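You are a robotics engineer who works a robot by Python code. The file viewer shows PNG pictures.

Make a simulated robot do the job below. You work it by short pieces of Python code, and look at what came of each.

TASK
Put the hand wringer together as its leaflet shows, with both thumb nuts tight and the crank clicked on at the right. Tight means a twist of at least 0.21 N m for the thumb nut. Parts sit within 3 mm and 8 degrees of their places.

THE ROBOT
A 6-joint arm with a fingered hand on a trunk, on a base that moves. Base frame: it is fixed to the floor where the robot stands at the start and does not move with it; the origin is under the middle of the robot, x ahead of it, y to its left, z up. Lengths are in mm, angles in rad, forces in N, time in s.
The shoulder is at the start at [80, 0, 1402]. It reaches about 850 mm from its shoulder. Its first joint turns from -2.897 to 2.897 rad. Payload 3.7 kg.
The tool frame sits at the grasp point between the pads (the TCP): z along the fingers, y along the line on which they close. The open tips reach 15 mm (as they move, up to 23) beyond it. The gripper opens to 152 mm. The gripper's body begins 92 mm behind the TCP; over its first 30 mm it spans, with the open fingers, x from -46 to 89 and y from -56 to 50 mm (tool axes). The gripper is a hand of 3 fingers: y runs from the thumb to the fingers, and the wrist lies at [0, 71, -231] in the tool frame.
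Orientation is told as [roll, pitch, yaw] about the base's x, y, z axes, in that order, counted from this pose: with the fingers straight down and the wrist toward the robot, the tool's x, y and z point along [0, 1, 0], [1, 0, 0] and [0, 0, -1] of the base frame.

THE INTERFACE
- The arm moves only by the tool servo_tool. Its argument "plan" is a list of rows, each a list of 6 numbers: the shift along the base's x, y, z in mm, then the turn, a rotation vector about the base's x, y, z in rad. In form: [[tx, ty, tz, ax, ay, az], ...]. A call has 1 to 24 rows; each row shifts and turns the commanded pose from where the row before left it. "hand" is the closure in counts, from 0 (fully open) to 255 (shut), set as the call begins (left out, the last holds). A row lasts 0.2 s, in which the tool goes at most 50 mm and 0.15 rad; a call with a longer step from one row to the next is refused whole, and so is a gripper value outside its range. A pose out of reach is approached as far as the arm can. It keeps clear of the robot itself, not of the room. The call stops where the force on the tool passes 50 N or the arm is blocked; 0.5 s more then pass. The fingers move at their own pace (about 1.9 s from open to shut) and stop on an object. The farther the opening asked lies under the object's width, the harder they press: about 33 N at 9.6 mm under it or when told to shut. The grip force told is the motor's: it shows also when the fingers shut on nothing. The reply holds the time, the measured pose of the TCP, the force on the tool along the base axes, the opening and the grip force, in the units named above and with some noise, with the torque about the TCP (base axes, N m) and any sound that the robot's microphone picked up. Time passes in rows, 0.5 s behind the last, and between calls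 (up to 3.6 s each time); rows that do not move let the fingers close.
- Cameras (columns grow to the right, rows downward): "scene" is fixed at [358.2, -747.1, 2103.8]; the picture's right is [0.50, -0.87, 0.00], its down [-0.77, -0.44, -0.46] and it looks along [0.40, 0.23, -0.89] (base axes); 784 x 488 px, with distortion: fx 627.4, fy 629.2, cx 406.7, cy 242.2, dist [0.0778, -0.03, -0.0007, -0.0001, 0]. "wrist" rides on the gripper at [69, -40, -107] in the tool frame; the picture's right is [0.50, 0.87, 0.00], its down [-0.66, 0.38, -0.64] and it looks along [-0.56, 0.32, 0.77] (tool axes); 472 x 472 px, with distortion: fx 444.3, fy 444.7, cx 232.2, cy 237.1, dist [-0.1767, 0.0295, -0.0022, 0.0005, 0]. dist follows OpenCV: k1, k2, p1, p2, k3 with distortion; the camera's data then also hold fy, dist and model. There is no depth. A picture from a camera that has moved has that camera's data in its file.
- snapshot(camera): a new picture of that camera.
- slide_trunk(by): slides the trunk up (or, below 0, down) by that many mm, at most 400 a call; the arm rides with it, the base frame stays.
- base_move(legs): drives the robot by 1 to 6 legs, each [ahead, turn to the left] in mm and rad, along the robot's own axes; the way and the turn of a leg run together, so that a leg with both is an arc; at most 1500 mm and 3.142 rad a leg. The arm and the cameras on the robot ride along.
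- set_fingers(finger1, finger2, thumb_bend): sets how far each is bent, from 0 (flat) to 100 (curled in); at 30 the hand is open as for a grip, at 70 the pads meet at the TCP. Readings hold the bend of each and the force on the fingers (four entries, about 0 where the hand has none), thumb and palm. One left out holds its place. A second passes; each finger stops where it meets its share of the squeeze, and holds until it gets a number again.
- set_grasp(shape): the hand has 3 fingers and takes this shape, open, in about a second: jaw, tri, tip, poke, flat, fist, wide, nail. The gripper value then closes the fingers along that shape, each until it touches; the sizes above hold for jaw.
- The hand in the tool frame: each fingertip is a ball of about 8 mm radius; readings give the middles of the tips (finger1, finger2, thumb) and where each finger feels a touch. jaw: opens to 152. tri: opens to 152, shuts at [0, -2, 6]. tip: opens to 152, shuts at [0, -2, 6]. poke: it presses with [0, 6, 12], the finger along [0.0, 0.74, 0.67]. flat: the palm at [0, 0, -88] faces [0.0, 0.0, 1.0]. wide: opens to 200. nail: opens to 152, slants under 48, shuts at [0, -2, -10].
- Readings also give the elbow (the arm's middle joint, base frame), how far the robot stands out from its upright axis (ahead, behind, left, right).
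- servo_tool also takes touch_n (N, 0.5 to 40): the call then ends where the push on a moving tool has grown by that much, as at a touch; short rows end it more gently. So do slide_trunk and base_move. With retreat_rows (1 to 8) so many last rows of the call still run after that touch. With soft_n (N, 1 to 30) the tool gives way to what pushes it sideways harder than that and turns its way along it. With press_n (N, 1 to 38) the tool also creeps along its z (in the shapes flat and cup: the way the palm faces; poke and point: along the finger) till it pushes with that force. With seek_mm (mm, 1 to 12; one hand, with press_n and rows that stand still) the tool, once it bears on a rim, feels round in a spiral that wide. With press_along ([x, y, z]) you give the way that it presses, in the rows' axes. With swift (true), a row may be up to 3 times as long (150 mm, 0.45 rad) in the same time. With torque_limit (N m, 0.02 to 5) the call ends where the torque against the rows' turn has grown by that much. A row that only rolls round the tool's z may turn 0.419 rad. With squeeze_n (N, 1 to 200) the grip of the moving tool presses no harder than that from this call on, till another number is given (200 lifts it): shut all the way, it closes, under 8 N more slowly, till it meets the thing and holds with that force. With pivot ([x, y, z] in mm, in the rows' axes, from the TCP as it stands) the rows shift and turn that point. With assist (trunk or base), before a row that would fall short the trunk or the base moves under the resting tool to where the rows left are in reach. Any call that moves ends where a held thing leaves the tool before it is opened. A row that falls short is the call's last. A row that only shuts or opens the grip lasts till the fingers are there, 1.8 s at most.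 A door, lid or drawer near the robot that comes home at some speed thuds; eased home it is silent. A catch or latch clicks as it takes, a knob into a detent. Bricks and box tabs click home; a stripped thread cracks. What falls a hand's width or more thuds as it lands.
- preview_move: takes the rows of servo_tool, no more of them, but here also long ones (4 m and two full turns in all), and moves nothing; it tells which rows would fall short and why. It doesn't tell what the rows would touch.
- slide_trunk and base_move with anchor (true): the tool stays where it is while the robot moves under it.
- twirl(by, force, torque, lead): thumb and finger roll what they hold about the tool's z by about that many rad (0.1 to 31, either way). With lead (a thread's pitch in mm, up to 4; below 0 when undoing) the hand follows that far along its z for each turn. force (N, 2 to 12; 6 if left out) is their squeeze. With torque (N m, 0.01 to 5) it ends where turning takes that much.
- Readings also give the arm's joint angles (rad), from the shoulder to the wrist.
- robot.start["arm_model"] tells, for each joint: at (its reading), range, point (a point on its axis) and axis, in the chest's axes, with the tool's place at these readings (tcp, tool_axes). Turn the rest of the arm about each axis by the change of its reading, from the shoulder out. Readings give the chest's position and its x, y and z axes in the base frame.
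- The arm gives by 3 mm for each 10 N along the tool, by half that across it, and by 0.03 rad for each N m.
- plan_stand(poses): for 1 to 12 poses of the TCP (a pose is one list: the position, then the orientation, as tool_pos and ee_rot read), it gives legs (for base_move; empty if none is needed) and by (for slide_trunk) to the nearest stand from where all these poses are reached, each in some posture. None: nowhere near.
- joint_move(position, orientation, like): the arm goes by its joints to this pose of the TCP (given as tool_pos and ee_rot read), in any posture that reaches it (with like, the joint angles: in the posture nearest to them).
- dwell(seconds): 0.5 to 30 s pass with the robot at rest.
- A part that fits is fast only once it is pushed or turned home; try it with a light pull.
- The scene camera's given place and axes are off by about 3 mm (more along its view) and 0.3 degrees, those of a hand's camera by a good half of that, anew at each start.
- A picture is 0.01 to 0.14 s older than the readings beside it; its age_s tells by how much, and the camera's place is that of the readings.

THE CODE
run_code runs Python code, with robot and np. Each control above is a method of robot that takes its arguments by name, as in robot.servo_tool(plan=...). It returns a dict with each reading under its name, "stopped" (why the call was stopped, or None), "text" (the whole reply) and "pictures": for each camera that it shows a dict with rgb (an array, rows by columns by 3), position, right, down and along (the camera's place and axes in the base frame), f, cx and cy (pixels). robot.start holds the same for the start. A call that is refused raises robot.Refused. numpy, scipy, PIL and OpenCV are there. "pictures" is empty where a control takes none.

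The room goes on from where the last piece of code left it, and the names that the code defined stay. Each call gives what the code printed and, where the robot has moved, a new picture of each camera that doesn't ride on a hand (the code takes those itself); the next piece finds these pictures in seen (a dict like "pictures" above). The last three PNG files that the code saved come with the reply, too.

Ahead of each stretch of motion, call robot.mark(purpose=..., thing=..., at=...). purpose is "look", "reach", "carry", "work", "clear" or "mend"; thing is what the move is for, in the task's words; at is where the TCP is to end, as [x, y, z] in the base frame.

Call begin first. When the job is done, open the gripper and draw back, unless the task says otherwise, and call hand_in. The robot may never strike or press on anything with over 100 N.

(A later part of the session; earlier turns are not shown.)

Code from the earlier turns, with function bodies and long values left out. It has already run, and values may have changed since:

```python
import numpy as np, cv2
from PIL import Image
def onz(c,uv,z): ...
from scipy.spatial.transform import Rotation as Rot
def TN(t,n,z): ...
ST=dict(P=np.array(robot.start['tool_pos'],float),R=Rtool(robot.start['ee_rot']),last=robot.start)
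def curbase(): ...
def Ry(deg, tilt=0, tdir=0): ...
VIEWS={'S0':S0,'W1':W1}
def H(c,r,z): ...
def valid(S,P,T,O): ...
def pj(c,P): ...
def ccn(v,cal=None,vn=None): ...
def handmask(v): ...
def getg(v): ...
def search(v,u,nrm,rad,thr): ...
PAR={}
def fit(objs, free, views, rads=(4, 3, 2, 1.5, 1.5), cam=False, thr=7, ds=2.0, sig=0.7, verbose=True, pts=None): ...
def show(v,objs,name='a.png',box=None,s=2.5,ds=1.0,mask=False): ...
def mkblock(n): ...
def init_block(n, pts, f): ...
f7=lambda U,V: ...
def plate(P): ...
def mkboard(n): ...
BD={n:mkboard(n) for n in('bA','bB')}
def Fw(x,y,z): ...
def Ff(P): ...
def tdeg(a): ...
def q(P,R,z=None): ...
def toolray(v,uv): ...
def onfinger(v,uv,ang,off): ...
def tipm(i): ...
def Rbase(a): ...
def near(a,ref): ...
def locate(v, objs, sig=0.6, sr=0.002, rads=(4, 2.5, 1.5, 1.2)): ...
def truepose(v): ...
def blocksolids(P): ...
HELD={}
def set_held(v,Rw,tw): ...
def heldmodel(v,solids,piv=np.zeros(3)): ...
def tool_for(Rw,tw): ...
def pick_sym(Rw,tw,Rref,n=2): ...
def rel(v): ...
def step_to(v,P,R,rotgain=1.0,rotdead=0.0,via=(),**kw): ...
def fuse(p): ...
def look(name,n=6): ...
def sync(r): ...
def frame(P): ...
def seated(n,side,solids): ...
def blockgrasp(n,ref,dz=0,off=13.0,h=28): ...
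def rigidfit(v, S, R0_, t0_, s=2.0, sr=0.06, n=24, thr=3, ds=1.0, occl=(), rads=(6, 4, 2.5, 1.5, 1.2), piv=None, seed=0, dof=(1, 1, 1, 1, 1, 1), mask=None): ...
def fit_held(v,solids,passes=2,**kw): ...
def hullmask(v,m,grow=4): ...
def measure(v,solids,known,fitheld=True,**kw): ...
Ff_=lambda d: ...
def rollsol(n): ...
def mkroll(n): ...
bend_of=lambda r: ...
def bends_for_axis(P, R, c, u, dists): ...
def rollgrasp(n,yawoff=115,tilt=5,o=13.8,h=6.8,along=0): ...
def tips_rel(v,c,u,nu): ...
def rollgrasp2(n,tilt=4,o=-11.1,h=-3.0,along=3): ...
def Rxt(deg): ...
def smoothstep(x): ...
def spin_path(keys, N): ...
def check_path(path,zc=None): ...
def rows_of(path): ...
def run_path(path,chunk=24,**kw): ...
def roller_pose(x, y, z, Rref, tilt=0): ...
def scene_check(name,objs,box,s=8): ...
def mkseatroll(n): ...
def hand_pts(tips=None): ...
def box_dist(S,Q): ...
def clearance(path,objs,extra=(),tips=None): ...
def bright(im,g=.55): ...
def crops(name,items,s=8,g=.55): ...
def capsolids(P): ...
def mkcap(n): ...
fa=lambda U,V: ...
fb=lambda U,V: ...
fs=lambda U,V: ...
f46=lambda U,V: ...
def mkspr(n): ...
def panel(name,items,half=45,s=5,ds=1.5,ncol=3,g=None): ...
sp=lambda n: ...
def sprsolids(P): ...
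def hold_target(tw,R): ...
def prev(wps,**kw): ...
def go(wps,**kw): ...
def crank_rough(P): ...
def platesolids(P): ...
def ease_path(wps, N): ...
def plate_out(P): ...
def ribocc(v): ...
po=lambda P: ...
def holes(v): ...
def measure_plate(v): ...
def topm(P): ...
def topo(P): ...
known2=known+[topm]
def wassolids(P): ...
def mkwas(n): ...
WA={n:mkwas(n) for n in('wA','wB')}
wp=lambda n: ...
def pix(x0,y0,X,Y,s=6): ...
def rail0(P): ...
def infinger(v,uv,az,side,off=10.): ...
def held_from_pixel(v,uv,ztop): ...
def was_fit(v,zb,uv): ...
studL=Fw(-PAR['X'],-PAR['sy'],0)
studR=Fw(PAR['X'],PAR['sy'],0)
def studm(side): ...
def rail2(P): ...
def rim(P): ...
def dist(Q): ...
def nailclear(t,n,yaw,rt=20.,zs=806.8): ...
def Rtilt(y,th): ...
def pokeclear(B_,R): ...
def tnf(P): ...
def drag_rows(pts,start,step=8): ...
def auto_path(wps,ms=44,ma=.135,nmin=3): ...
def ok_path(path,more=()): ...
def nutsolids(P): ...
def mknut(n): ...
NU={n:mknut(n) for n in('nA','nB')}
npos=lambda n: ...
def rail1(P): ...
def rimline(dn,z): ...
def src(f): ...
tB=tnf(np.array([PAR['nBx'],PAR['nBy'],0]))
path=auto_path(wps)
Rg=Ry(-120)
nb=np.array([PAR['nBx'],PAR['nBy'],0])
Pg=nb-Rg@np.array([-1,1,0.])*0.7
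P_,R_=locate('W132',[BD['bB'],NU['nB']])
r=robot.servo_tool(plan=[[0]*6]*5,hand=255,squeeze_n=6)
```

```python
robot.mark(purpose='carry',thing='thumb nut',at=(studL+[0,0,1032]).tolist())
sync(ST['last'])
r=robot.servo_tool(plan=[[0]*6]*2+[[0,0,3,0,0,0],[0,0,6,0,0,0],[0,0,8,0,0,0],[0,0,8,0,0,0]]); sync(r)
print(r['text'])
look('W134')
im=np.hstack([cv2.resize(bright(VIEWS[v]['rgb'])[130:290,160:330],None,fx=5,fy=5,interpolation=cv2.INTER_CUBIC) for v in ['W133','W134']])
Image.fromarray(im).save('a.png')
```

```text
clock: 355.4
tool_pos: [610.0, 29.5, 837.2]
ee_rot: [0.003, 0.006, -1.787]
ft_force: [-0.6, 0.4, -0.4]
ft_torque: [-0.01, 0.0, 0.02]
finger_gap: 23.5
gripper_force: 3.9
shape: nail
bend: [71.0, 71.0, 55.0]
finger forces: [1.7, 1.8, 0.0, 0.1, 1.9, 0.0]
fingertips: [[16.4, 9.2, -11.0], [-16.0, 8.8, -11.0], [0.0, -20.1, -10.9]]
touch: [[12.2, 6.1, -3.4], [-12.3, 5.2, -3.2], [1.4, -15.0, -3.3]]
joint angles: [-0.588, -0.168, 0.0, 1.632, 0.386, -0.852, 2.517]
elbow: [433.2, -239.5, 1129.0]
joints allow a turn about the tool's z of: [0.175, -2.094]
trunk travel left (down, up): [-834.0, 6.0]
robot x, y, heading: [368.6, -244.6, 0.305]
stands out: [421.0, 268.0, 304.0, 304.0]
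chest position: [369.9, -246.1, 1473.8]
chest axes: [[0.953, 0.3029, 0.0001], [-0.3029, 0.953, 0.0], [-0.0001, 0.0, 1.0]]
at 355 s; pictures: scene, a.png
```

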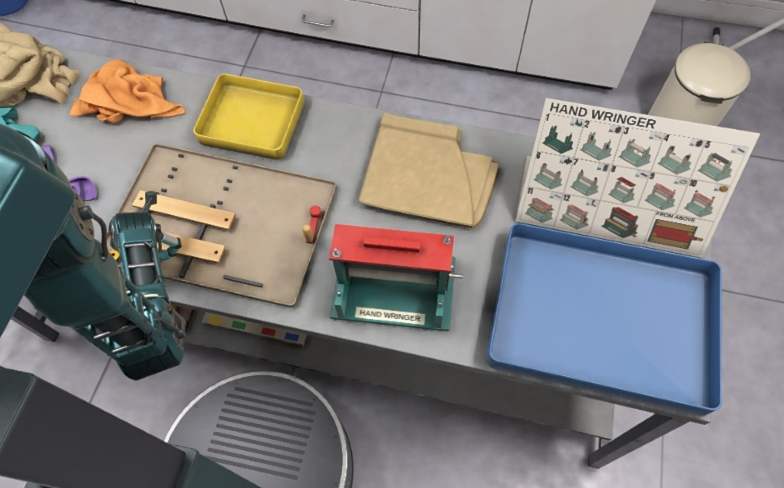

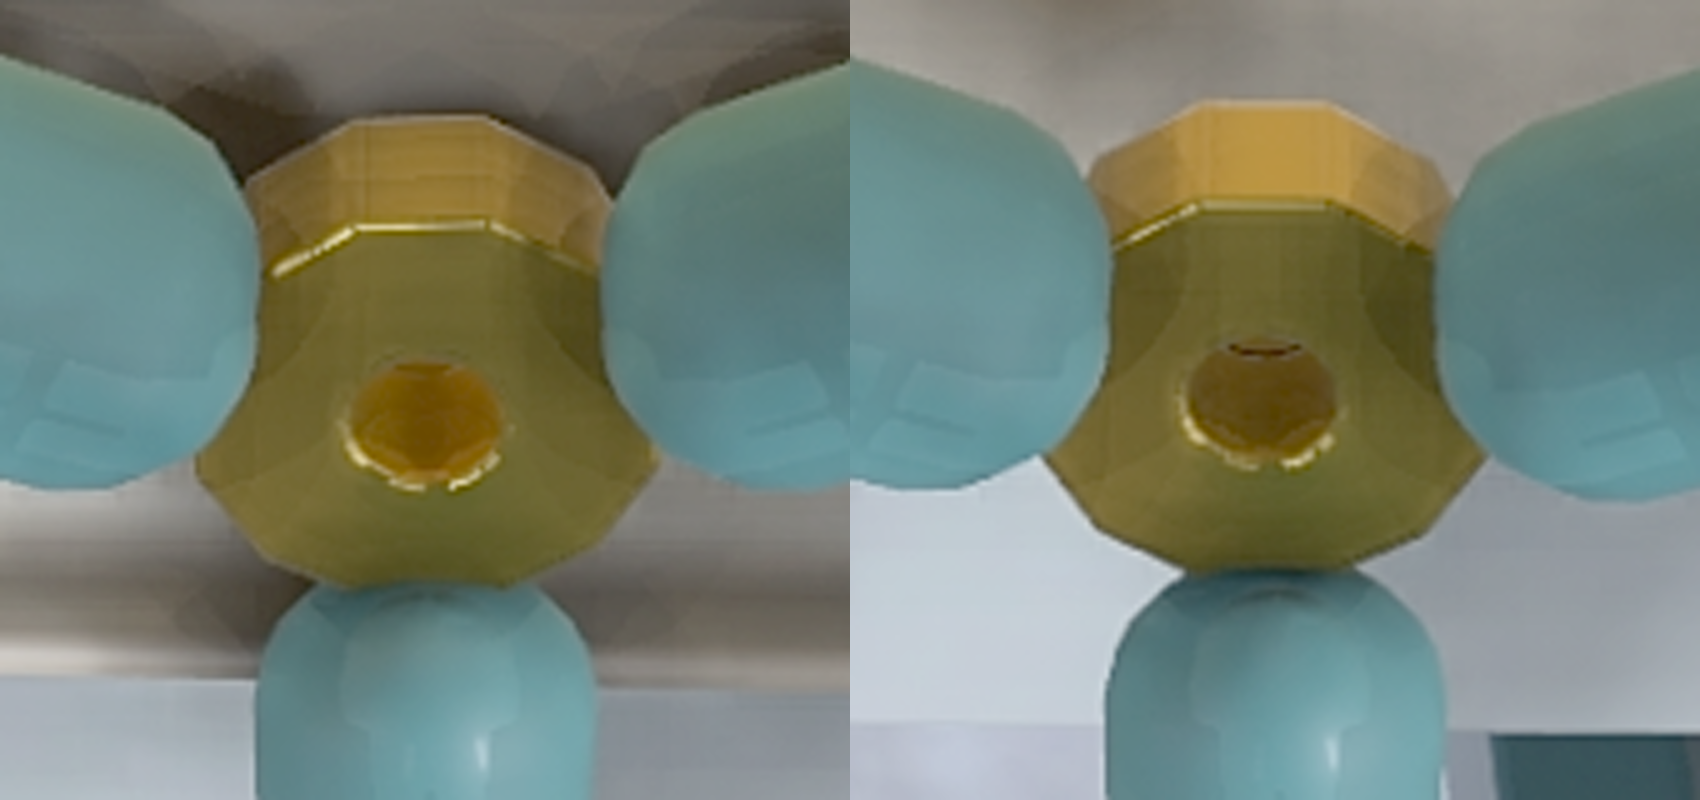

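```python
look('W135')
a=VIEWS['W134']['rgb'][160:250,212:275].astype(np.float32).mean(2); b_=VIEWS['W135']['rgb'][160:250,212:275].astype(np.float32).mean(2)
print(cv2.phaseCorrelate(a,b_))
im=np.hstack([cv2.resize(bright(VIEWS[v]['rgb'])[130:290,160:330],None,fx=5,fy=5,interpolation=cv2.INTER_CUBIC) for v in ['W134','W135']])
Image.fromarray(im).save('a.png')
b,zc=curbase()
for nm,s in (('L',studL),('R',studR)):
    for yaw in range(-270,-89,15):
        print(nm,yaw,q(s+[0,0,1028],Ry(yaw)))
print(robot.start['arm_model'])
```

```text
((-0.009191697760940087, 0.007280653110591118), 1.0002375433014499)
L -270 m0.28 D369 q=[ 0.56  0.09  0.    2.09 -0.58 -1.73 -2.36] elbow [ 381.  415. 1137.]
L -255 m0.39 D358 q=[ 0.6   0.05  0.    2.14 -0.43 -1.62 -2.58] elbow [ 376.  403. 1135.]
L -240 m0.17 D351 q=[ 0.66  0.03  0.    2.17 -0.25 -1.54 -2.83] elbow [ 373.  394. 1134.]
L -225 m-0.09 D347 q=[ 0.72  0.02  0.    2.18 -0.04 -1.5  -3.09] elbow [ 373.  389. 1133.]
L -210 m0.07 D349 q=[ 0.79  0.02  0.    2.18  0.17 -1.52  2.93] elbow [ 376.  389. 1133.]
L -195 m0.33 D355 q=[ 0.85  0.04  0.    2.15  0.36 -1.58  2.67] elbow [ 383.  392. 1134.]
L -180 m0.32 D365 q=[ 0.9   0.08  0.    2.11  0.53 -1.68  2.44] elbow [ 393.  397. 1136.]
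L -165 m0.20 D378 q=[ 0.93  0.12  0.    2.05  0.66 -1.81  2.24] elbow [ 406.  404. 1139.]
L -150 m0.06 D393 q=[ 0.94  0.17  0.    1.99  0.76 -1.95  2.04] elbow [ 420.  413. 1143.]
L -135 m-0.08 D408 q=[ 0.94  0.22  0.    1.92  0.82 -2.09  1.86] elbow [ 433.  422. 1148.]
L -120 m-0.22 D423 q=[ 0.93  0.26  0.    1.85  0.84 -2.23  1.67] elbow [ 444.  433. 1154.]
L -105 m-0.36 D437 q=[ 0.9   0.31  0.    1.78  0.83 -2.36  1.46] elbow [ 453.  444. 1159.]
L -90 m-0.49 D449 q=[ 0.87  0.34  0.    1.72  0.76 -2.49  1.22] elbow [ 459.  455. 1164.]
R -270 m0.58 D534 q=[ 0.84  0.63  0.    1.23 -0.46 -1.33 -2.42] elbow [ 516.  512. 1218.]
R -255 m0.30 D525 q=[ 0.87  0.59  0.    1.29 -0.29 -1.25 -2.7 ] elbow [ 514.  501. 1210.]
R -240 m0.00 D520 q=[ 0.91  0.58  0.    1.32 -0.1  -1.21 -3.  ] elbow [ 515.  492. 1207.]
R -225 m0.02 D520 q=[ 0.95  0.58  0.    1.32  0.11 -1.21  2.98] elbow [ 520.  485. 1207.]
R -210 m0.32 D526 q=[ 0.98  0.6   0.    1.29  0.3  -1.25  2.68] elbow [ 529.  481. 1211.]
R -195 m0.60 D535 q=[ 1.01  0.63  0.    1.22  0.47 -1.33  2.4 ] elbow [ 540.  480. 1219.]
R -180 m0.58 D548 q=[ 1.04  0.68  0.    1.13  0.59 -1.43  2.14] elbow [ 554.  482. 1231.]
R -165 m0.47 D564 q=[ 1.05  0.75  0.    0.99  0.67 -1.54  1.88] elbow [ 570.  487. 1248.]
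R -150 m0.37 D581 q=[ 1.06  0.84  0.    0.82  0.7  -1.64  1.62] elbow [ 586.  495. 1271.]
R -135 m0.30 D598 q=[ 1.05  0.95  0.    0.57  0.68 -1.7   1.34] elbow [ 605.  508. 1305.]
R -120 OUT
R -105 OUT
R -90 OUT
{'at': [0.96028, 0.74438, 0.0, 0.87685, -0.61436, -1.9895, -1.1102], 'range': [[-2.86234, 2.86234], [-1.15192, 2.16421], [0.0, 0.0], [0.03491, 2.56563], [-2.86234, 2.86234], [-2.00713, 0.95993], [-3.00197, 3.00197]], 'point': [[80.0, 0.2, 98.3], [80.0, 0.2, 0.1], [119.8, -56.6, -75.2], [227.3, -210.4, -227.2], [276.3, -280.4, -258.0], [378.2, -426.0, -249.0], [333.2, -426.0, -302.6]], 'axis': [[0.0, -0.0001, -1.0], [-0.8194, -0.5733, 0.0001], [0.0, 0.0, 0.0], [-0.8194, -0.5733, 0.0001], [0.5725, -0.8183, 0.0505], [-0.6862, -0.4445, 0.5758], [-0.6428, -0.0001, -0.7661]], 'slides': [False, False, False, False, False, False, False], 'tcp': [307.5, -426.1, -479.5], 'tool_axes': [[0.0, 1.0, 0.0], [1.0, 0.0, 0.0], [0.0, 0.0, -1.0]]}
at 355 s; pictures: a.png
```

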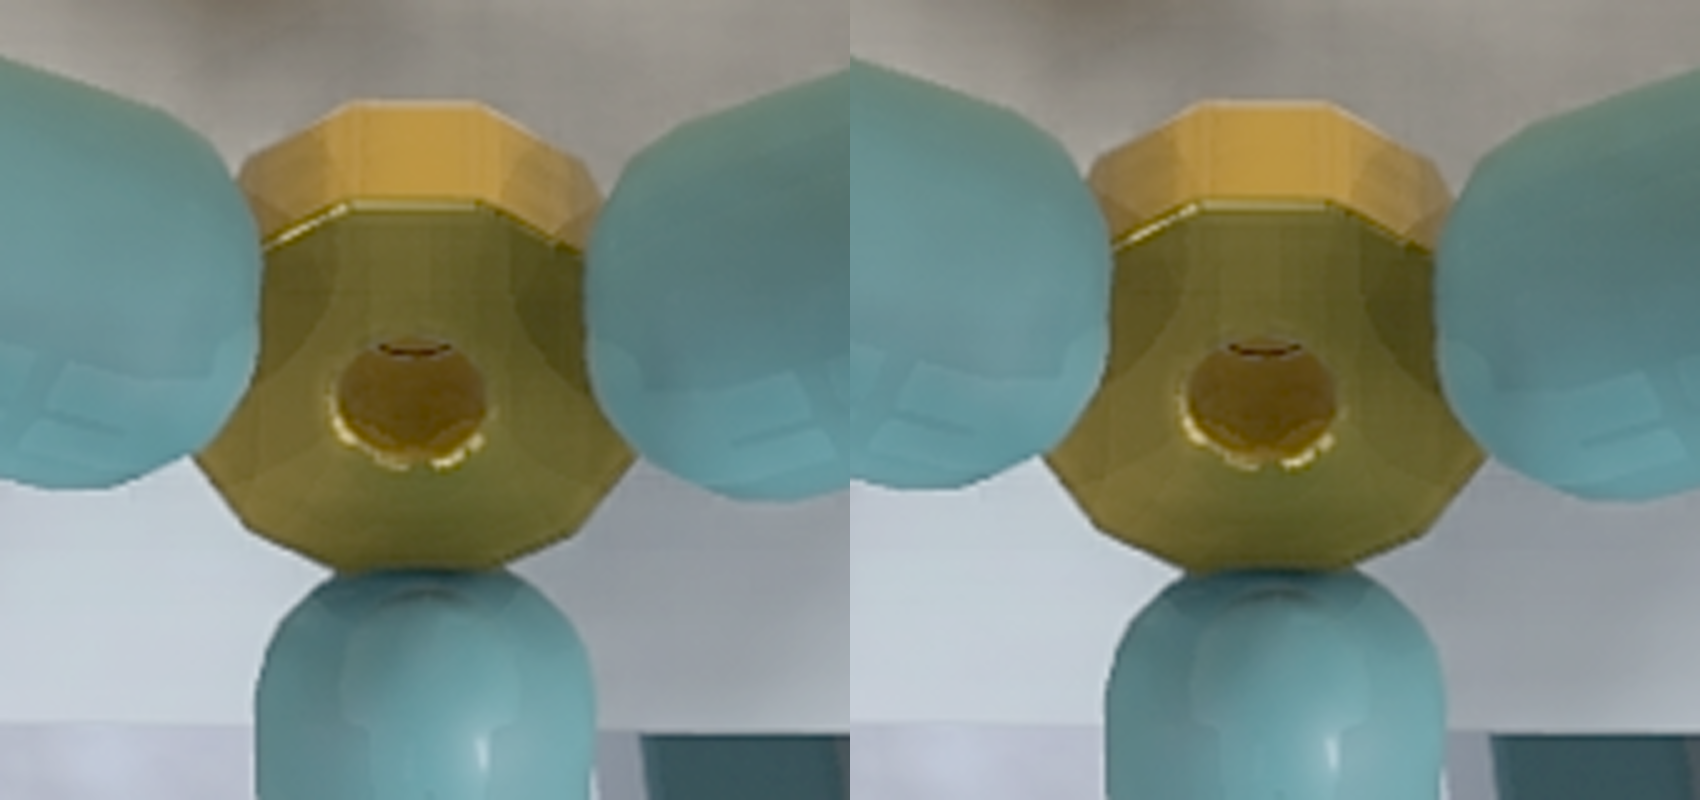

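```python
from scipy.optimize import least_squares
def nutpts(Rn,idx,zs): 
    a=np.radians(15+30*np.array(idx)); return np.c_[Rn*np.cos(a),Rn*np.sin(a),zs]
def toolcam(v):
    Pt,Rt=truepose(v); c=ccn(v); return Pt,Rt,c
def fitnut(v,uv,idx,zs,Rn=None,top0=None,hole=None,tilt=True):
    # nut frame in tool axes: z along the fingers, origin at the middle of the top face
    Pt,Rt,c=toolcam(v); uv=np.array(uv,float)
    def f(x):
        Rm=Rot.from_rotvec([x[3],x[4],0]).as_matrix()@Rot.from_rotvec([0,0,x[5]]).as_matrix()
        Q=nutpts(x[6],idx,np.array(zs)*x[7])
        if hole is not None: Q=np.vstack([Q,[0,0,0]])
        u=pj(c,Pt+(Q@Rm.T+x[:3])@Rt.T); tgt=uv if hole is None else np.vstack([uv,hole])
        return np.r_[(u-tgt).ravel()/.5,x[3:5]/(.05 if tilt else .001),(x[6]-(Rn or 13.5))/(.02 if Rn else 1),(x[2]-(top0 or -8))/(.05 if top0 else 10),(x[7]-DH[0])/DH[1]]
    best=None
    for a0 in np.radians(np.arange(0,360,30)):
        s=least_squares(f,[0,0,-8,0,0,a0,13.5,DH[0]])
        if best is None or s.cost<best.cost: best=s
    sd=np.sqrt(np.diag(np.linalg.inv(best.jac.T@best.jac)))
    print(v,'x',best.x.round(3),'sd',sd.round(3),'cost',round(best.cost,1)); return best.x
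DH=[11.,2.]
cv=lambda pts:[pix(160,130,X,Y,5) for X,Y in pts]
u133=cv([(355,230),(490,222),(197,470),(258,548),(597,543),(658,462),(355,124),(483,118)])
u134=cv([(347,207),(483,207),(195,455),(243,527),(577,530),(635,458),(350,103),(480,103)])
idx=[0,1,-3,-4,5,4,0,1]; zs=[0]*6+[1,1]
x3=fitnut('W133',u133,idx,zs,top0=-(822.6-813.4),tilt=False)
DH=[x3[7],.1]
x4=fitnut('W134',u134,idx,zs,Rn=x3[6])
```

```text
W133 x [ 1.279 -0.374 -9.2    0.     0.    -1.075 13.7   10.604] sd [0.075 0.063 0.05  0.001 0.001 0.004 0.064 0.251] cost 18.5
W134 x [ 1.294 -1.205 -8.268 -0.002  0.031  5.232 13.699 10.65 ] sd [0.293 0.19  0.494 0.01  0.01  0.005 0.02  0.096] cost 22.2
at 355 s; pictures: none, as the robot has not moved
```

```python
sync(ST['last'])
tl=tnf(studL); print(tl)
wps=[(TN(175,596,872),Ry(-122)),(TN(400,610,985),Ry(-150)),(TN(520,613,1056),Ry(-168)),(studL+[0,0,1058],Ry(-172))]
path=auto_path(wps,ms=30,ma=.08); print(len(path))
okk=ok_path(path,[(studL+[0,0,1030],Ry(-165))]); print(okk)
clearance(path,known2,extra=[(np.array([0,0,2.]),15)])
if okk:
    r=run_path(path)
    print(r['text'])
    look('W136')
    P_,R_=locate('W136',known2); print(Ff(P_),Ff(studL))
    show('W136',known2,'a.png',s=2)
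```

```text
[576.1 613.9   0. ]
21
True
clear 297(4) 294(4) 289(4) 278(4) 265(4) 252(4) 231(7) 206(7) 181(7) 156(7) 130(7) 107(7) 88(7) 76(7) 67(7) 56(6) 45(6) 34(17) 21(17) 17(17) 17(17)
  row 24 err [-0.7  0.8  0.7] F [0.7, 0.0, -0.7] fingers [1.0, 2.7, 0.0, 0.0, 2.2, 0.0] [[12.2, 7.5, -3.6], [-10.8, 4.6, -3.4], [1.1, -15.0, -4.9]]
clock: 360.1
tool_pos: [757.0, -363.4, 1058.7]
ee_rot: [0.007, -0.002, -2.691]
ft_force: [0.7, 0.0, -0.7]
ft_torque: [0.01, -0.02, -0.02]
finger_gap: 23.9
gripper_force: 4.6
shape: nail
bend: [71.0, 71.0, 55.0]
finger forces: [1.0, 2.7, 0.0, 0.0, 2.2, 0.0]
fingertips: [[17.1, 10.1, -10.7], [-16.0, 8.8, -11.0], [0.0, -20.1, -10.9]]
touch: [[12.2, 7.5, -3.6], [-10.8, 4.6, -3.4], [1.1, -15.0, -4.9]]
joint angles: [0.911, 0.14, 0.0, 2.166, 0.618, -1.852, 2.4]
elbow: [514.4, -268.8, 1141.4]
joints allow a turn about the tool's z of: [0.698, -0.349]
trunk travel left (down, up): [-834.0, 6.0]
robot x, y, heading: [368.6, -244.6, 0.305]
stands out: [411.0, 268.0, 304.0, 317.0]
chest position: [370.1, -246.3, 1473.8]
chest axes: [[0.953, 0.3029, 0.0], [-0.3029, 0.953, 0.0001], [0.0001, -0.0001, 1.0]]
locate W136 176 0.13 [-0.1783  0.8778 -0.2332  0.0018 -0.0002 -0.0017]
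[-106.90572899  -25.52871927 1058.99514542] [-105.11717866  -26.1250886     0.        ]
at 360 s; pictures: scene, a.png
```

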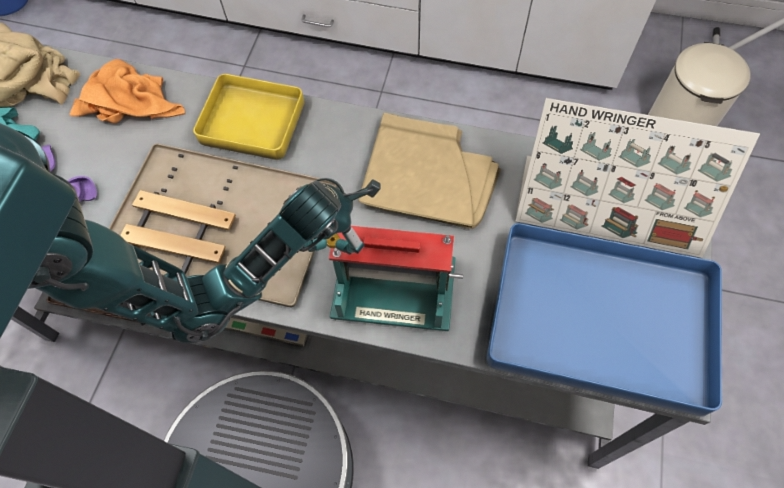

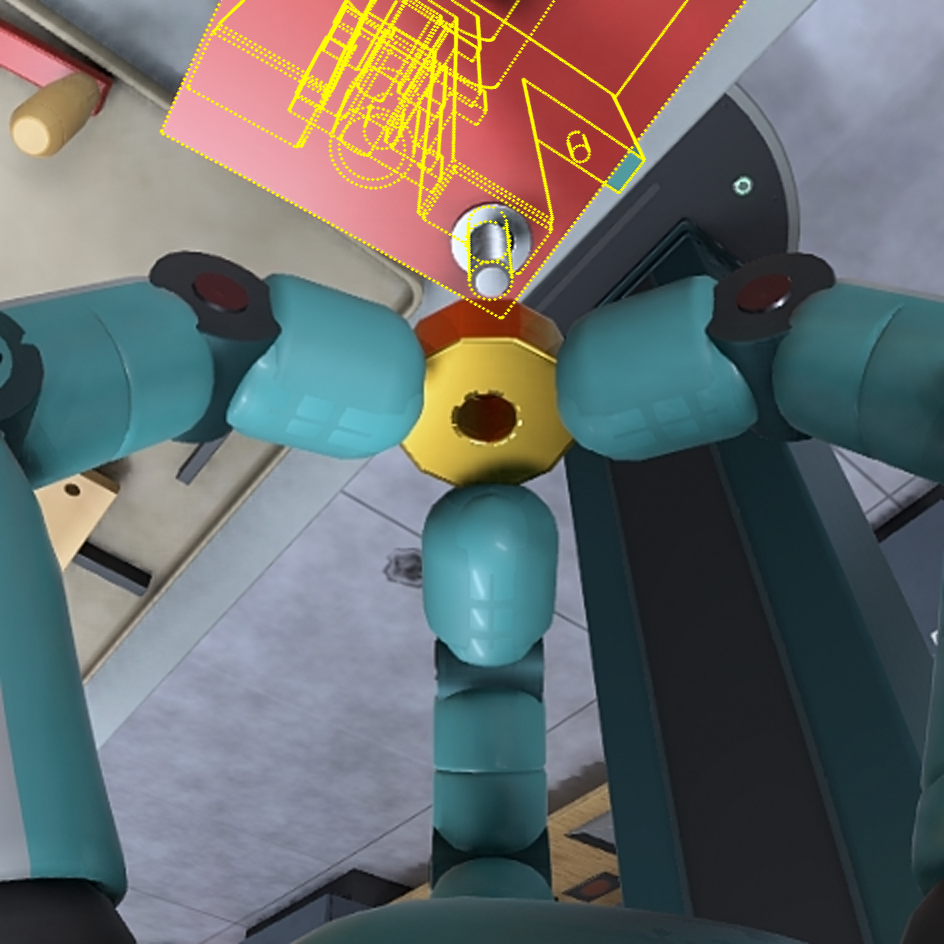

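```python
im=np.hstack([cv2.resize(bright(VIEWS[v]['rgb'])[90:290,160:330],None,fx=5,fy=5,interpolation=cv2.INTER_CUBIC) for v in ['W134','W136']])
Image.fromarray(im).save('a.png')
show('W136',[studm('L') if True else None,topm],'b.png',box=(200,80,300,180),s=9)
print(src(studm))
```

```text
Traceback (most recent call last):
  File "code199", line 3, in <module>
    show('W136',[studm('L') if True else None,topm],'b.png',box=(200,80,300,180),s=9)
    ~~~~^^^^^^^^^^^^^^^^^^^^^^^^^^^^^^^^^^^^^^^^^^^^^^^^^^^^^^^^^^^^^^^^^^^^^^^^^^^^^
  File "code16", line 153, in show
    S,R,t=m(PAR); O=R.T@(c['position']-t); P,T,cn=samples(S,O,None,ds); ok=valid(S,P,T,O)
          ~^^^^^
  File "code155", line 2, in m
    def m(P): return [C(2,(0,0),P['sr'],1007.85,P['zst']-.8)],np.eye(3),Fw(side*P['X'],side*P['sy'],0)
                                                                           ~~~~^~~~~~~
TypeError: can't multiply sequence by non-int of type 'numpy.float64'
at 360 s; pictures: a.png
```

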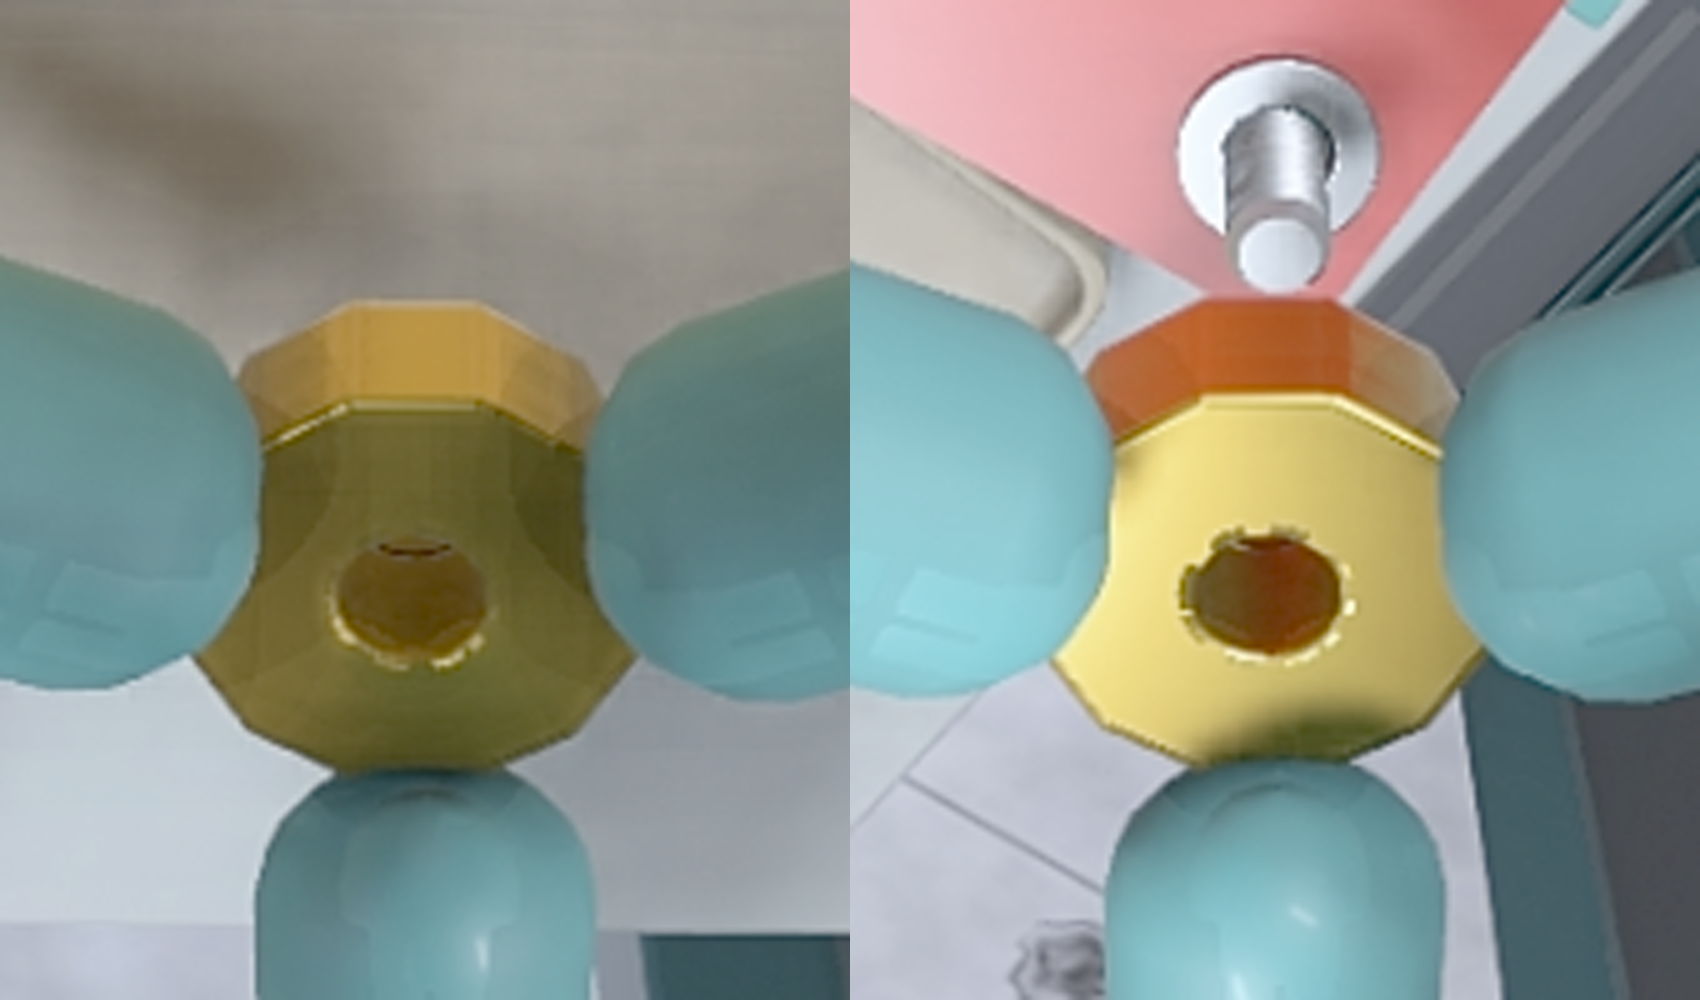

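```python
uh=pix(160,90,417,594,5); us=pix(160,90,430,255,5)
Pt,Rt=truepose('W136')
for zt_ in(-7,-6,-5,-4): print(zt_,held_from_pixel('W136',uh,zt_).round(2))
S_=onz(ccn('W136'),us,1024.3); print(S_,Ff(S_), Rt.T@(S_-Pt))
print(Rot.from_matrix(Rt@Ry(-172).T).as_rotvec())
cv=lambda pts:[pix(160,90,X-850,Y,5) for X,Y in pts]
u136=cv([(1202,397),(1343,400),(1050,655),(1103,727),(1428,730),(1485,658),(1210,297),(1340,298)])
for top0 in (-4,-5.5,-7): fitnut('W136',u136,idx,zs,top0=top0)
```

```text
-7 [ 1.18 -0.86 -7.  ]
-6 [ 0.55 -0.46 -6.  ]
-5 [-0.08 -0.06 -5.  ]
-4 [-0.7   0.33 -4.  ]
Traceback (most recent call last):
  File "code200", line 4, in <module>
    S_=onz(ccn('W136'),us,1024.3); print(S_,Ff(S_), Rt.T@(S_-Pt))
                                            ~~^^^^
  File "code19", line 5, in Ff
    def Ff(P): return Rz(PAR['fa']).T@(np.array(P,float)-[PAR['fx'],PAR['fy'],0])
                      ~~~~~~~~~~~~~~~^^~~~~~~~~~~~~~~~~~~~~~~~~~~~~~~~~~~~~~~~~~~
ValueError: matmul: Input operand 1 has a mismatch in its core dimension 0, with gufunc signature (n?,k),(k,m?)->(n?,m?) (size 1 is different from 3)
at 360 s; pictures: none, as the robot has not moved
```

```python
S_=np.ravel(onz(ccn('W136'),us,1024.3)); print(S_,Ff(S_), Rt.T@(S_-Pt))
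print(Rot.from_matrix(Rt@Ry(-172).T).as_rotvec())
cv=lambda pts:[pix(160,90,X-850,Y,5) for X,Y in pts]
u136=cv([(1202,397),(1343,400),(1050,655),(1103,727),(1428,730),(1485,658),(1210,297),(1340,298)])
for top0 in (-4,-5.5,-7): fitnut('W136',u136,idx,zs,top0=top0)
# what the washers read in the same camera terms
print(HELD)
for v in ('W107','W108','W124','W125'): print(v,VIEWS[v]['tips'].tolist())
im=np.hstack([cv2.resize(bright(VIEWS[v]['rgb'])[130:290,160:330],None,fx=5,fy=5,interpolation=cv2.INTER_CUBIC) for v in ['W107','W124']])
Image.fromarray(im).save('a.png')
```

```text
[ 758.58532462 -365.00160936 1024.3       ] [-104.97669832  -26.33915798 1024.3       ] [ 1.73970721  0.86165872 34.70391979]
[-0.00435394 -0.00111054  0.00368216]
W136 x [-0.952  0.619 -4.004 -0.017  0.011  5.239 14.261 10.768] sd [0.075 0.065 0.05  0.01  0.011 0.005 0.075 0.095] cost 42.0
W136 x [-0.019  0.027 -5.504 -0.018  0.01   5.239 14.041 10.754] sd [0.074 0.064 0.05  0.01  0.011 0.005 0.073 0.095] cost 39.5
W136 x [ 0.914 -0.565 -7.004 -0.02   0.008 -1.044 13.821 10.738] sd [0.073 0.063 0.05  0.01  0.011 0.005 0.072 0.095] cost 37.2
{'R': array([[ 1.,  0.,  0.],
       [ 0., -1.,  0.],
       [ 0.,  0., -1.]]), 't': array([ 0.1089134 ,  0.21536009, -3.3       ])}
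W107 [[10.3, 6.1, -8.9], [-11.8, 7.2, -10.3], [0.2, -12.7, -10.2]]
W108 [[9.6, 5.1, -10.5], [-11.8, 7.2, -10.3], [0.0, -13.4, -8.5]]
W124 [[11.0, 6.8, -10.4], [-11.7, 7.0, -9.7], [-0.1, -14.7, -10.6]]
W125 [[11.0, 6.8, -10.4], [-11.2, 6.0, -9.3], [-0.1, -14.7, -10.6]]
at 360 s; pictures: a.png
```

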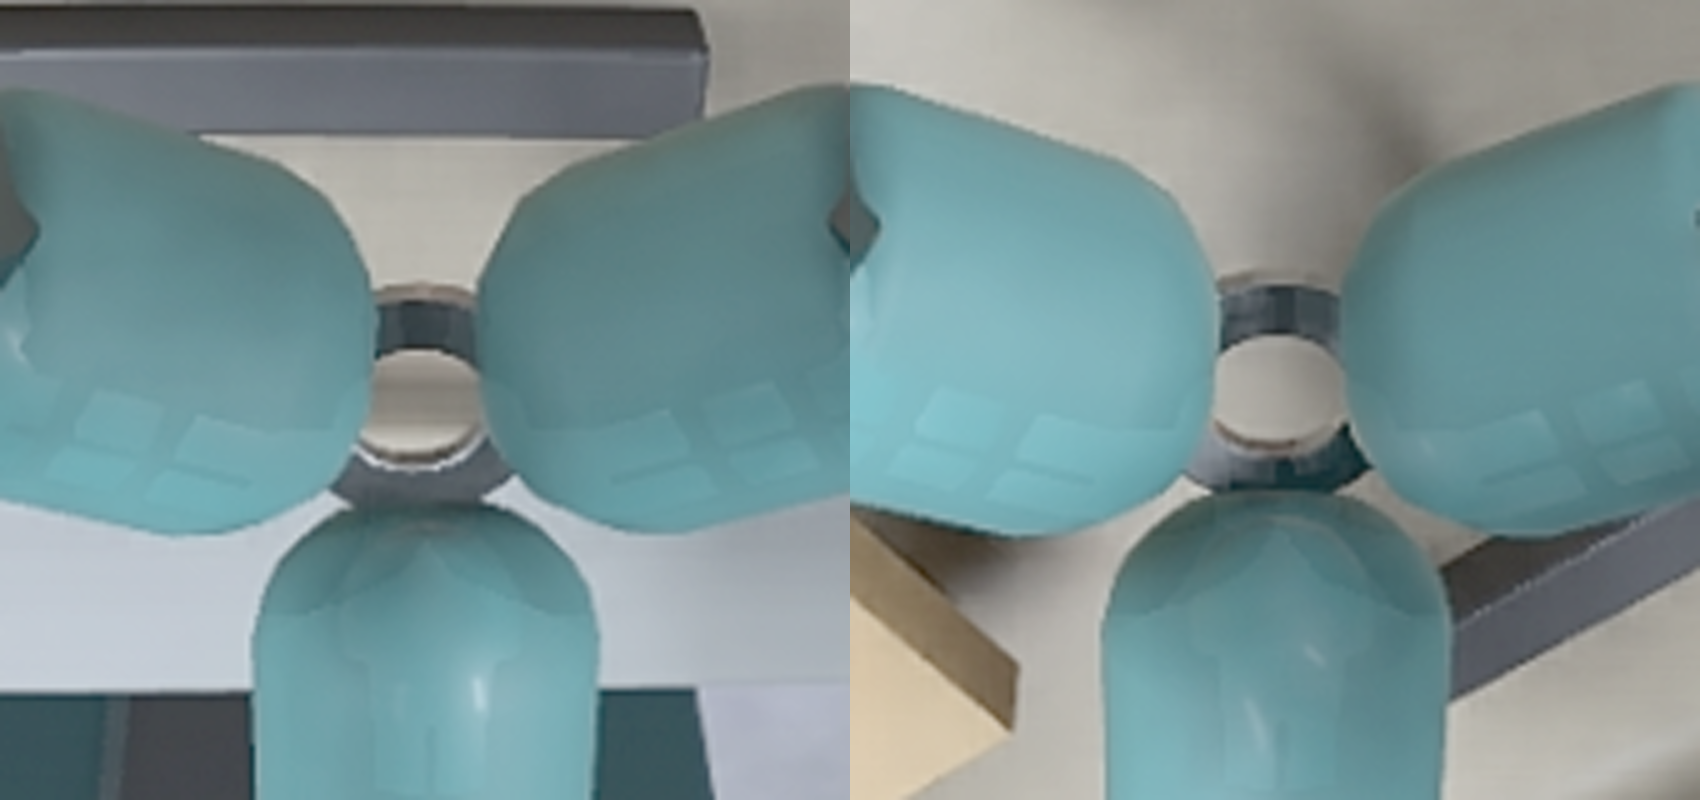

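```python
HELD['t']=np.array([0.2,0.1,10.2]); HELD['R']=np.eye(3)
SL=np.r_[S_[:2]*.5+studL[:2]*.5,1024.3]
Rg=Ry(-160)
Pg=hold_target(SL+[0,0,3.2],Rg)
r=step_to('W136',Pg,Rg,step=8,astep=.07)
look('W137')
P_,R_=locate('W137',known2+[WA['wL']] if 'wL' in WA else known2); print(Ff(P_+R_@HELD['t']),Ff(SL),Rot.from_matrix(R_@Rg.T).as_rotvec())
show('W137',[topm,studm(-1)],'a.png',s=2)
```

```text
stopped: None | clock=361.4 tool_pos=[756.8, -364.4, 1040.5] ee_rot=[-0.001, -0.002, -2.488] ft_force=[-0.9, 0.3, -0.3] ft_torque=[-0.04, -0.02, 0.01] finger_gap=22.1 gripper_force=4.4 bend=[70.0, 71.0, 56.0] finger forces=[2.4, 2.8, 0.0, 0.0, 3.5, 0.0] fingertips=[[17.8, 10.2, -9.8], [-15.2, 8.5, -11.3], [0.1, -19.4, -9.5]] joint angles=[0.935, 0.145, 0.0, 2.066, 0.703, -1.89, 2.201]
    touch : [[13.2, 5.8, -2.7], [-11.2, 4.6, -3.2], [1.6, -15.3, -2.8]]
    joints allow a turn about the tool's z of : [0.873, -0.175]
    chest [370.1, -246.2, 1473.9] elbow [514.3, -271.2, 1142.0] base [368.6, -244.6, 0.305]
    meas-cmd [-1.8  0.3  2.8] [-0.     0.002 -0.001]
locate W137 155 0.17 [-0.0637  1.0003 -1.3149  0.0012 -0.0008 -0.0011]
[-105.81290308  -26.62198229 1028.32047753] [-105.04693849  -26.23212329 1024.3       ] [ 0.0010782   0.00144852 -0.00213998]
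at 361 s; pictures: scene, a.png
```

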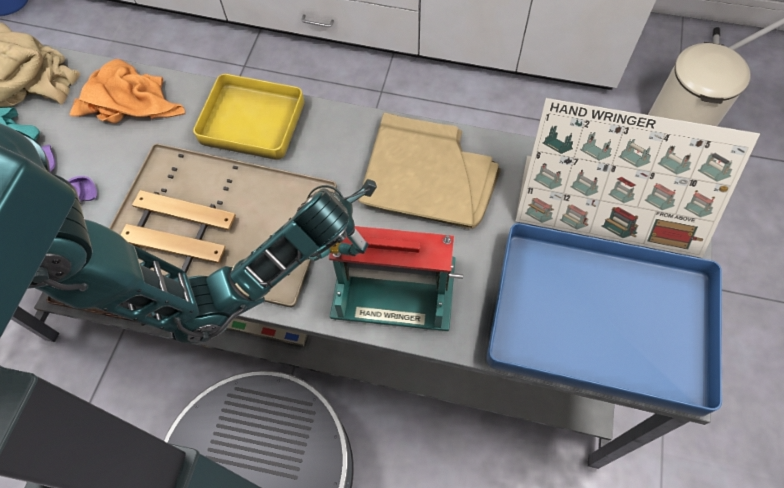

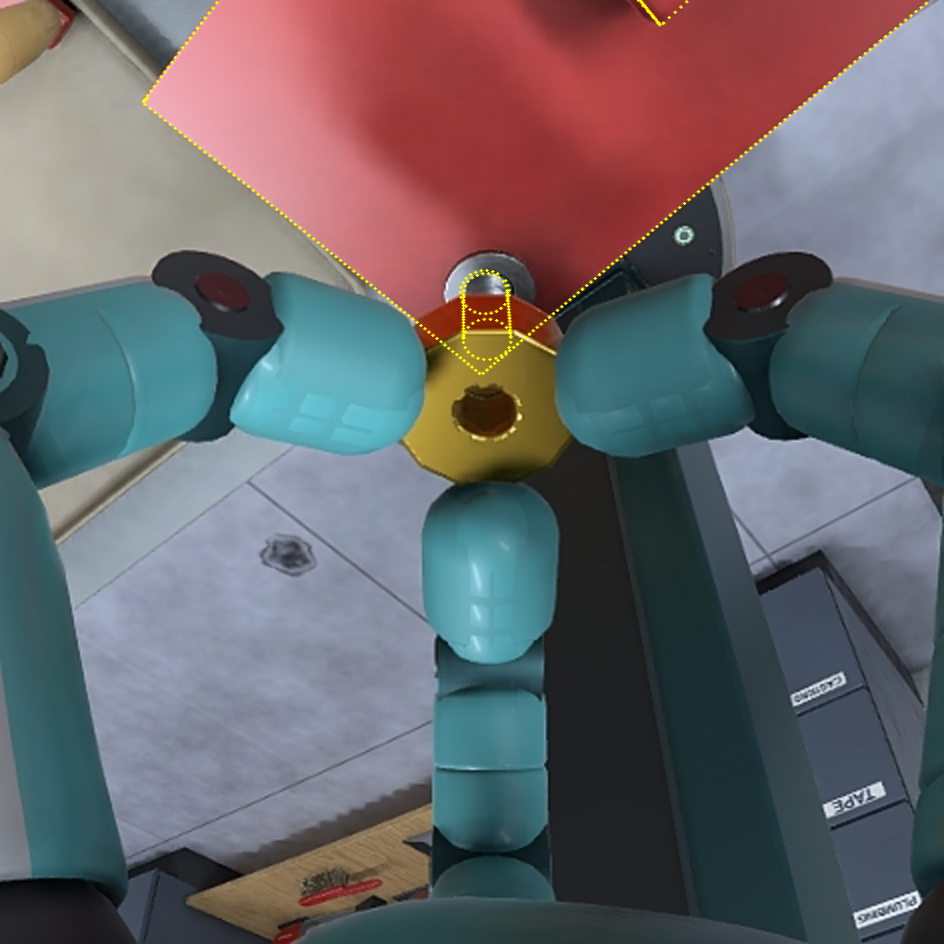

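```python
print(held_from_pixel('W137',[243.3,206],-4.3))
Pt,Rt=truepose('W137'); nbp=Pt+Rt@HELD['t']; d=SL-nbp; d[2]=0; print(d)
rows=[[d[0]*.9,d[1]*.9,-1.5,0,0,0]]+[[0,0,-1.5,0,0,0]]*8
r=robot.servo_tool(plan=rows,touch_n=3); sync(r); print(r['text'])
look('W138')
P_,R_=locate('W138',known2); print(Ff(P_+R_@HELD['t']),Ff(SL))
im=np.hstack([cv2.resize(bright(VIEWS[v]['rgb'])[90:290,160:330],None,fx=5,fy=5,interpolation=cv2.INTER_CUBIC) for v in ['W137','W138']])
Image.fromarray(im).save('a.png')
```

```text
[ 0.28335858 -0.15935598 -4.3       ]
[ 0.66065215 -0.54975497  0.        ]
clock: 362.8
tool_pos: [759.5, -364.8, 1034.8]
ee_rot: [-0.001, -0.004, -2.49]
ft_force: [0.5, 0.4, 1.4]
ft_torque: [-0.03, -0.05, 0.02]
finger_gap: 22.2
gripper_force: 5.4
shape: nail
bend: [70.0, 71.0, 56.0]
finger forces: [3.6, 3.6, 0.1, 0.0, 4.9, 0.0]
fingertips: [[17.8, 10.2, -9.8], [-15.2, 8.5, -11.3], [0.1, -19.4, -9.5]]
touch: [[12.2, 5.9, -2.5], [-11.5, 4.8, -3.7], [0.6, -14.8, -2.5]]
joint angles: [0.932, 0.145, 0.0, 2.053, 0.698, -1.876, 2.194]
elbow: [514.3, -271.2, 1142.0]
joints allow a turn about the tool's z of: [0.873, -0.175]
trunk travel left (down, up): [-834.0, 6.0]
robot x, y, heading: [368.6, -244.6, 0.305]
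stands out: [421.0, 268.0, 304.0, 312.0]
chest position: [370.0, -246.3, 1473.8]
chest axes: [[0.953, 0.3029, 0.0], [-0.3029, 0.953, 0.0001], [0.0, -0.0001, 1.0]]
stopped in row 5: the force on the tool changed by as much as was asked; the commanded pose now lies on the row's line, as far along as the tool got
locate W138 117 0.1 [-0.408   1.1052  0.0034  0.0013  0.     -0.0011]
[-104.33659145  -24.7909196  1024.97792156] [-105.04693849  -26.23212329 1024.3       ]
at 363 s; pictures: scene, a.png
```

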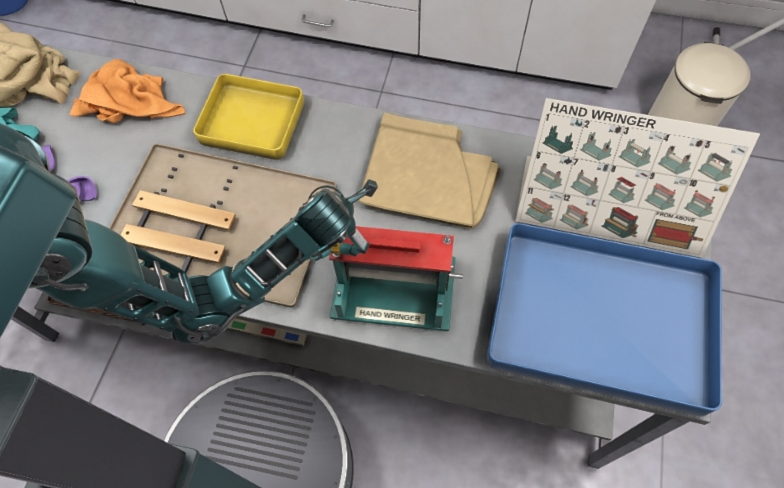

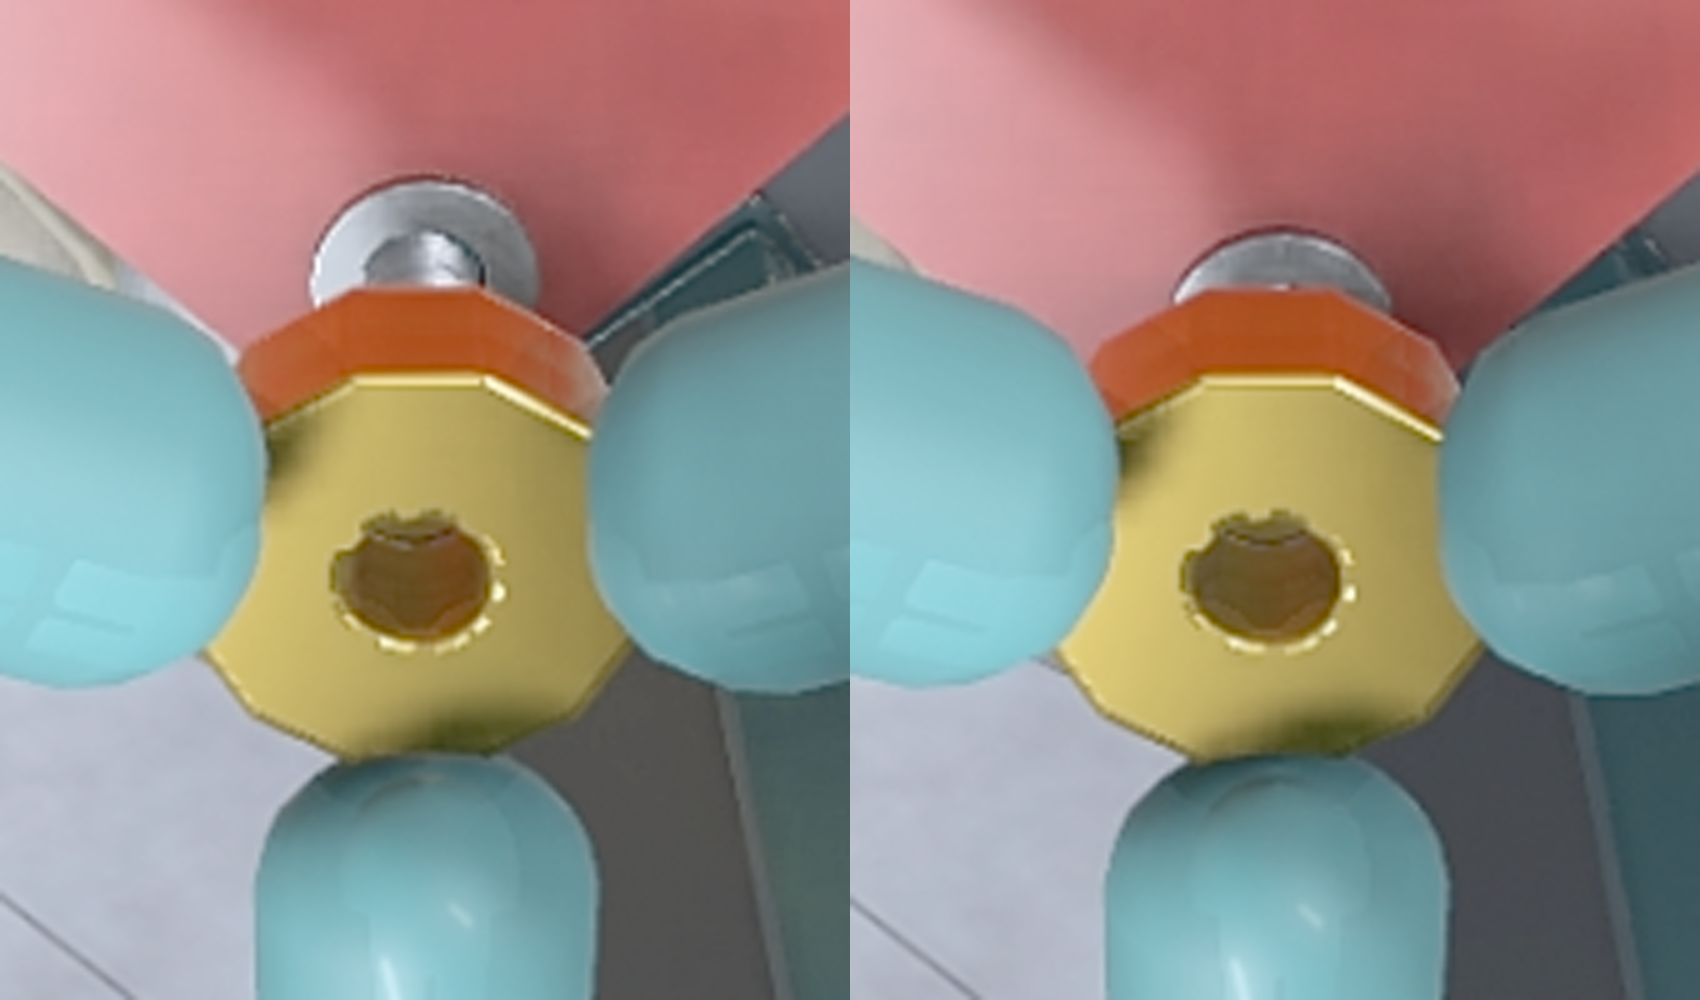

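```python
u138=cv([(1205,378),(1338,380),(1057,650),(1103,712),(1427,715),(1478,645),(1213,290),(1338,292)])
for top0 in (-3.5,-4.5,-5.5):
    x=fitnut('W138',u138,idx,zs,top0=top0)
    Rm=Rot.from_rotvec([x[3],x[4],0]).as_matrix(); Pt,Rt=truepose('W138')
    print('   bottom',Ff(Pt+Rt@(x[:3]+Rm@[0,0,15.8])).round(2),'top',Ff(Pt+Rt@x[:3]).round(2))
im=np.hstack([cv2.resize(bright(VIEWS[v]['rgb'])[135:255,190:300],None,fx=8,fy=8,interpolation=cv2.INTER_CUBIC) for v in ['W136','W138']])
Image.fromarray(im).save('a.png')
```

```text
W138 x [-0.324  0.265 -3.503 -0.039 -0.034  5.237 13.934 10.737] sd [0.075 0.065 0.05  0.011 0.012 0.006 0.071 0.097] cost 73.8
   bottom [-105.18  -25.82 1022.91] top [-104.78  -25.04 1038.68]
W138 x [ 0.291 -0.126 -4.503 -0.041 -0.035  5.237 13.792 10.73 ] sd [0.075 0.065 0.05  0.011 0.012 0.006 0.07  0.097] cost 72.4
   bottom [-104.69  -25.31 1023.91] top [-104.28  -24.51 1039.68]
W138 x [ 0.905 -0.517 -5.503 -0.042 -0.036  5.237 13.65  10.722] sd [0.074 0.064 0.05  0.011 0.012 0.006 0.069 0.097] cost 71.2
   bottom [-104.2   -24.8  1024.91] top [-103.78  -23.97 1040.68]
at 363 s; pictures: a.png
```

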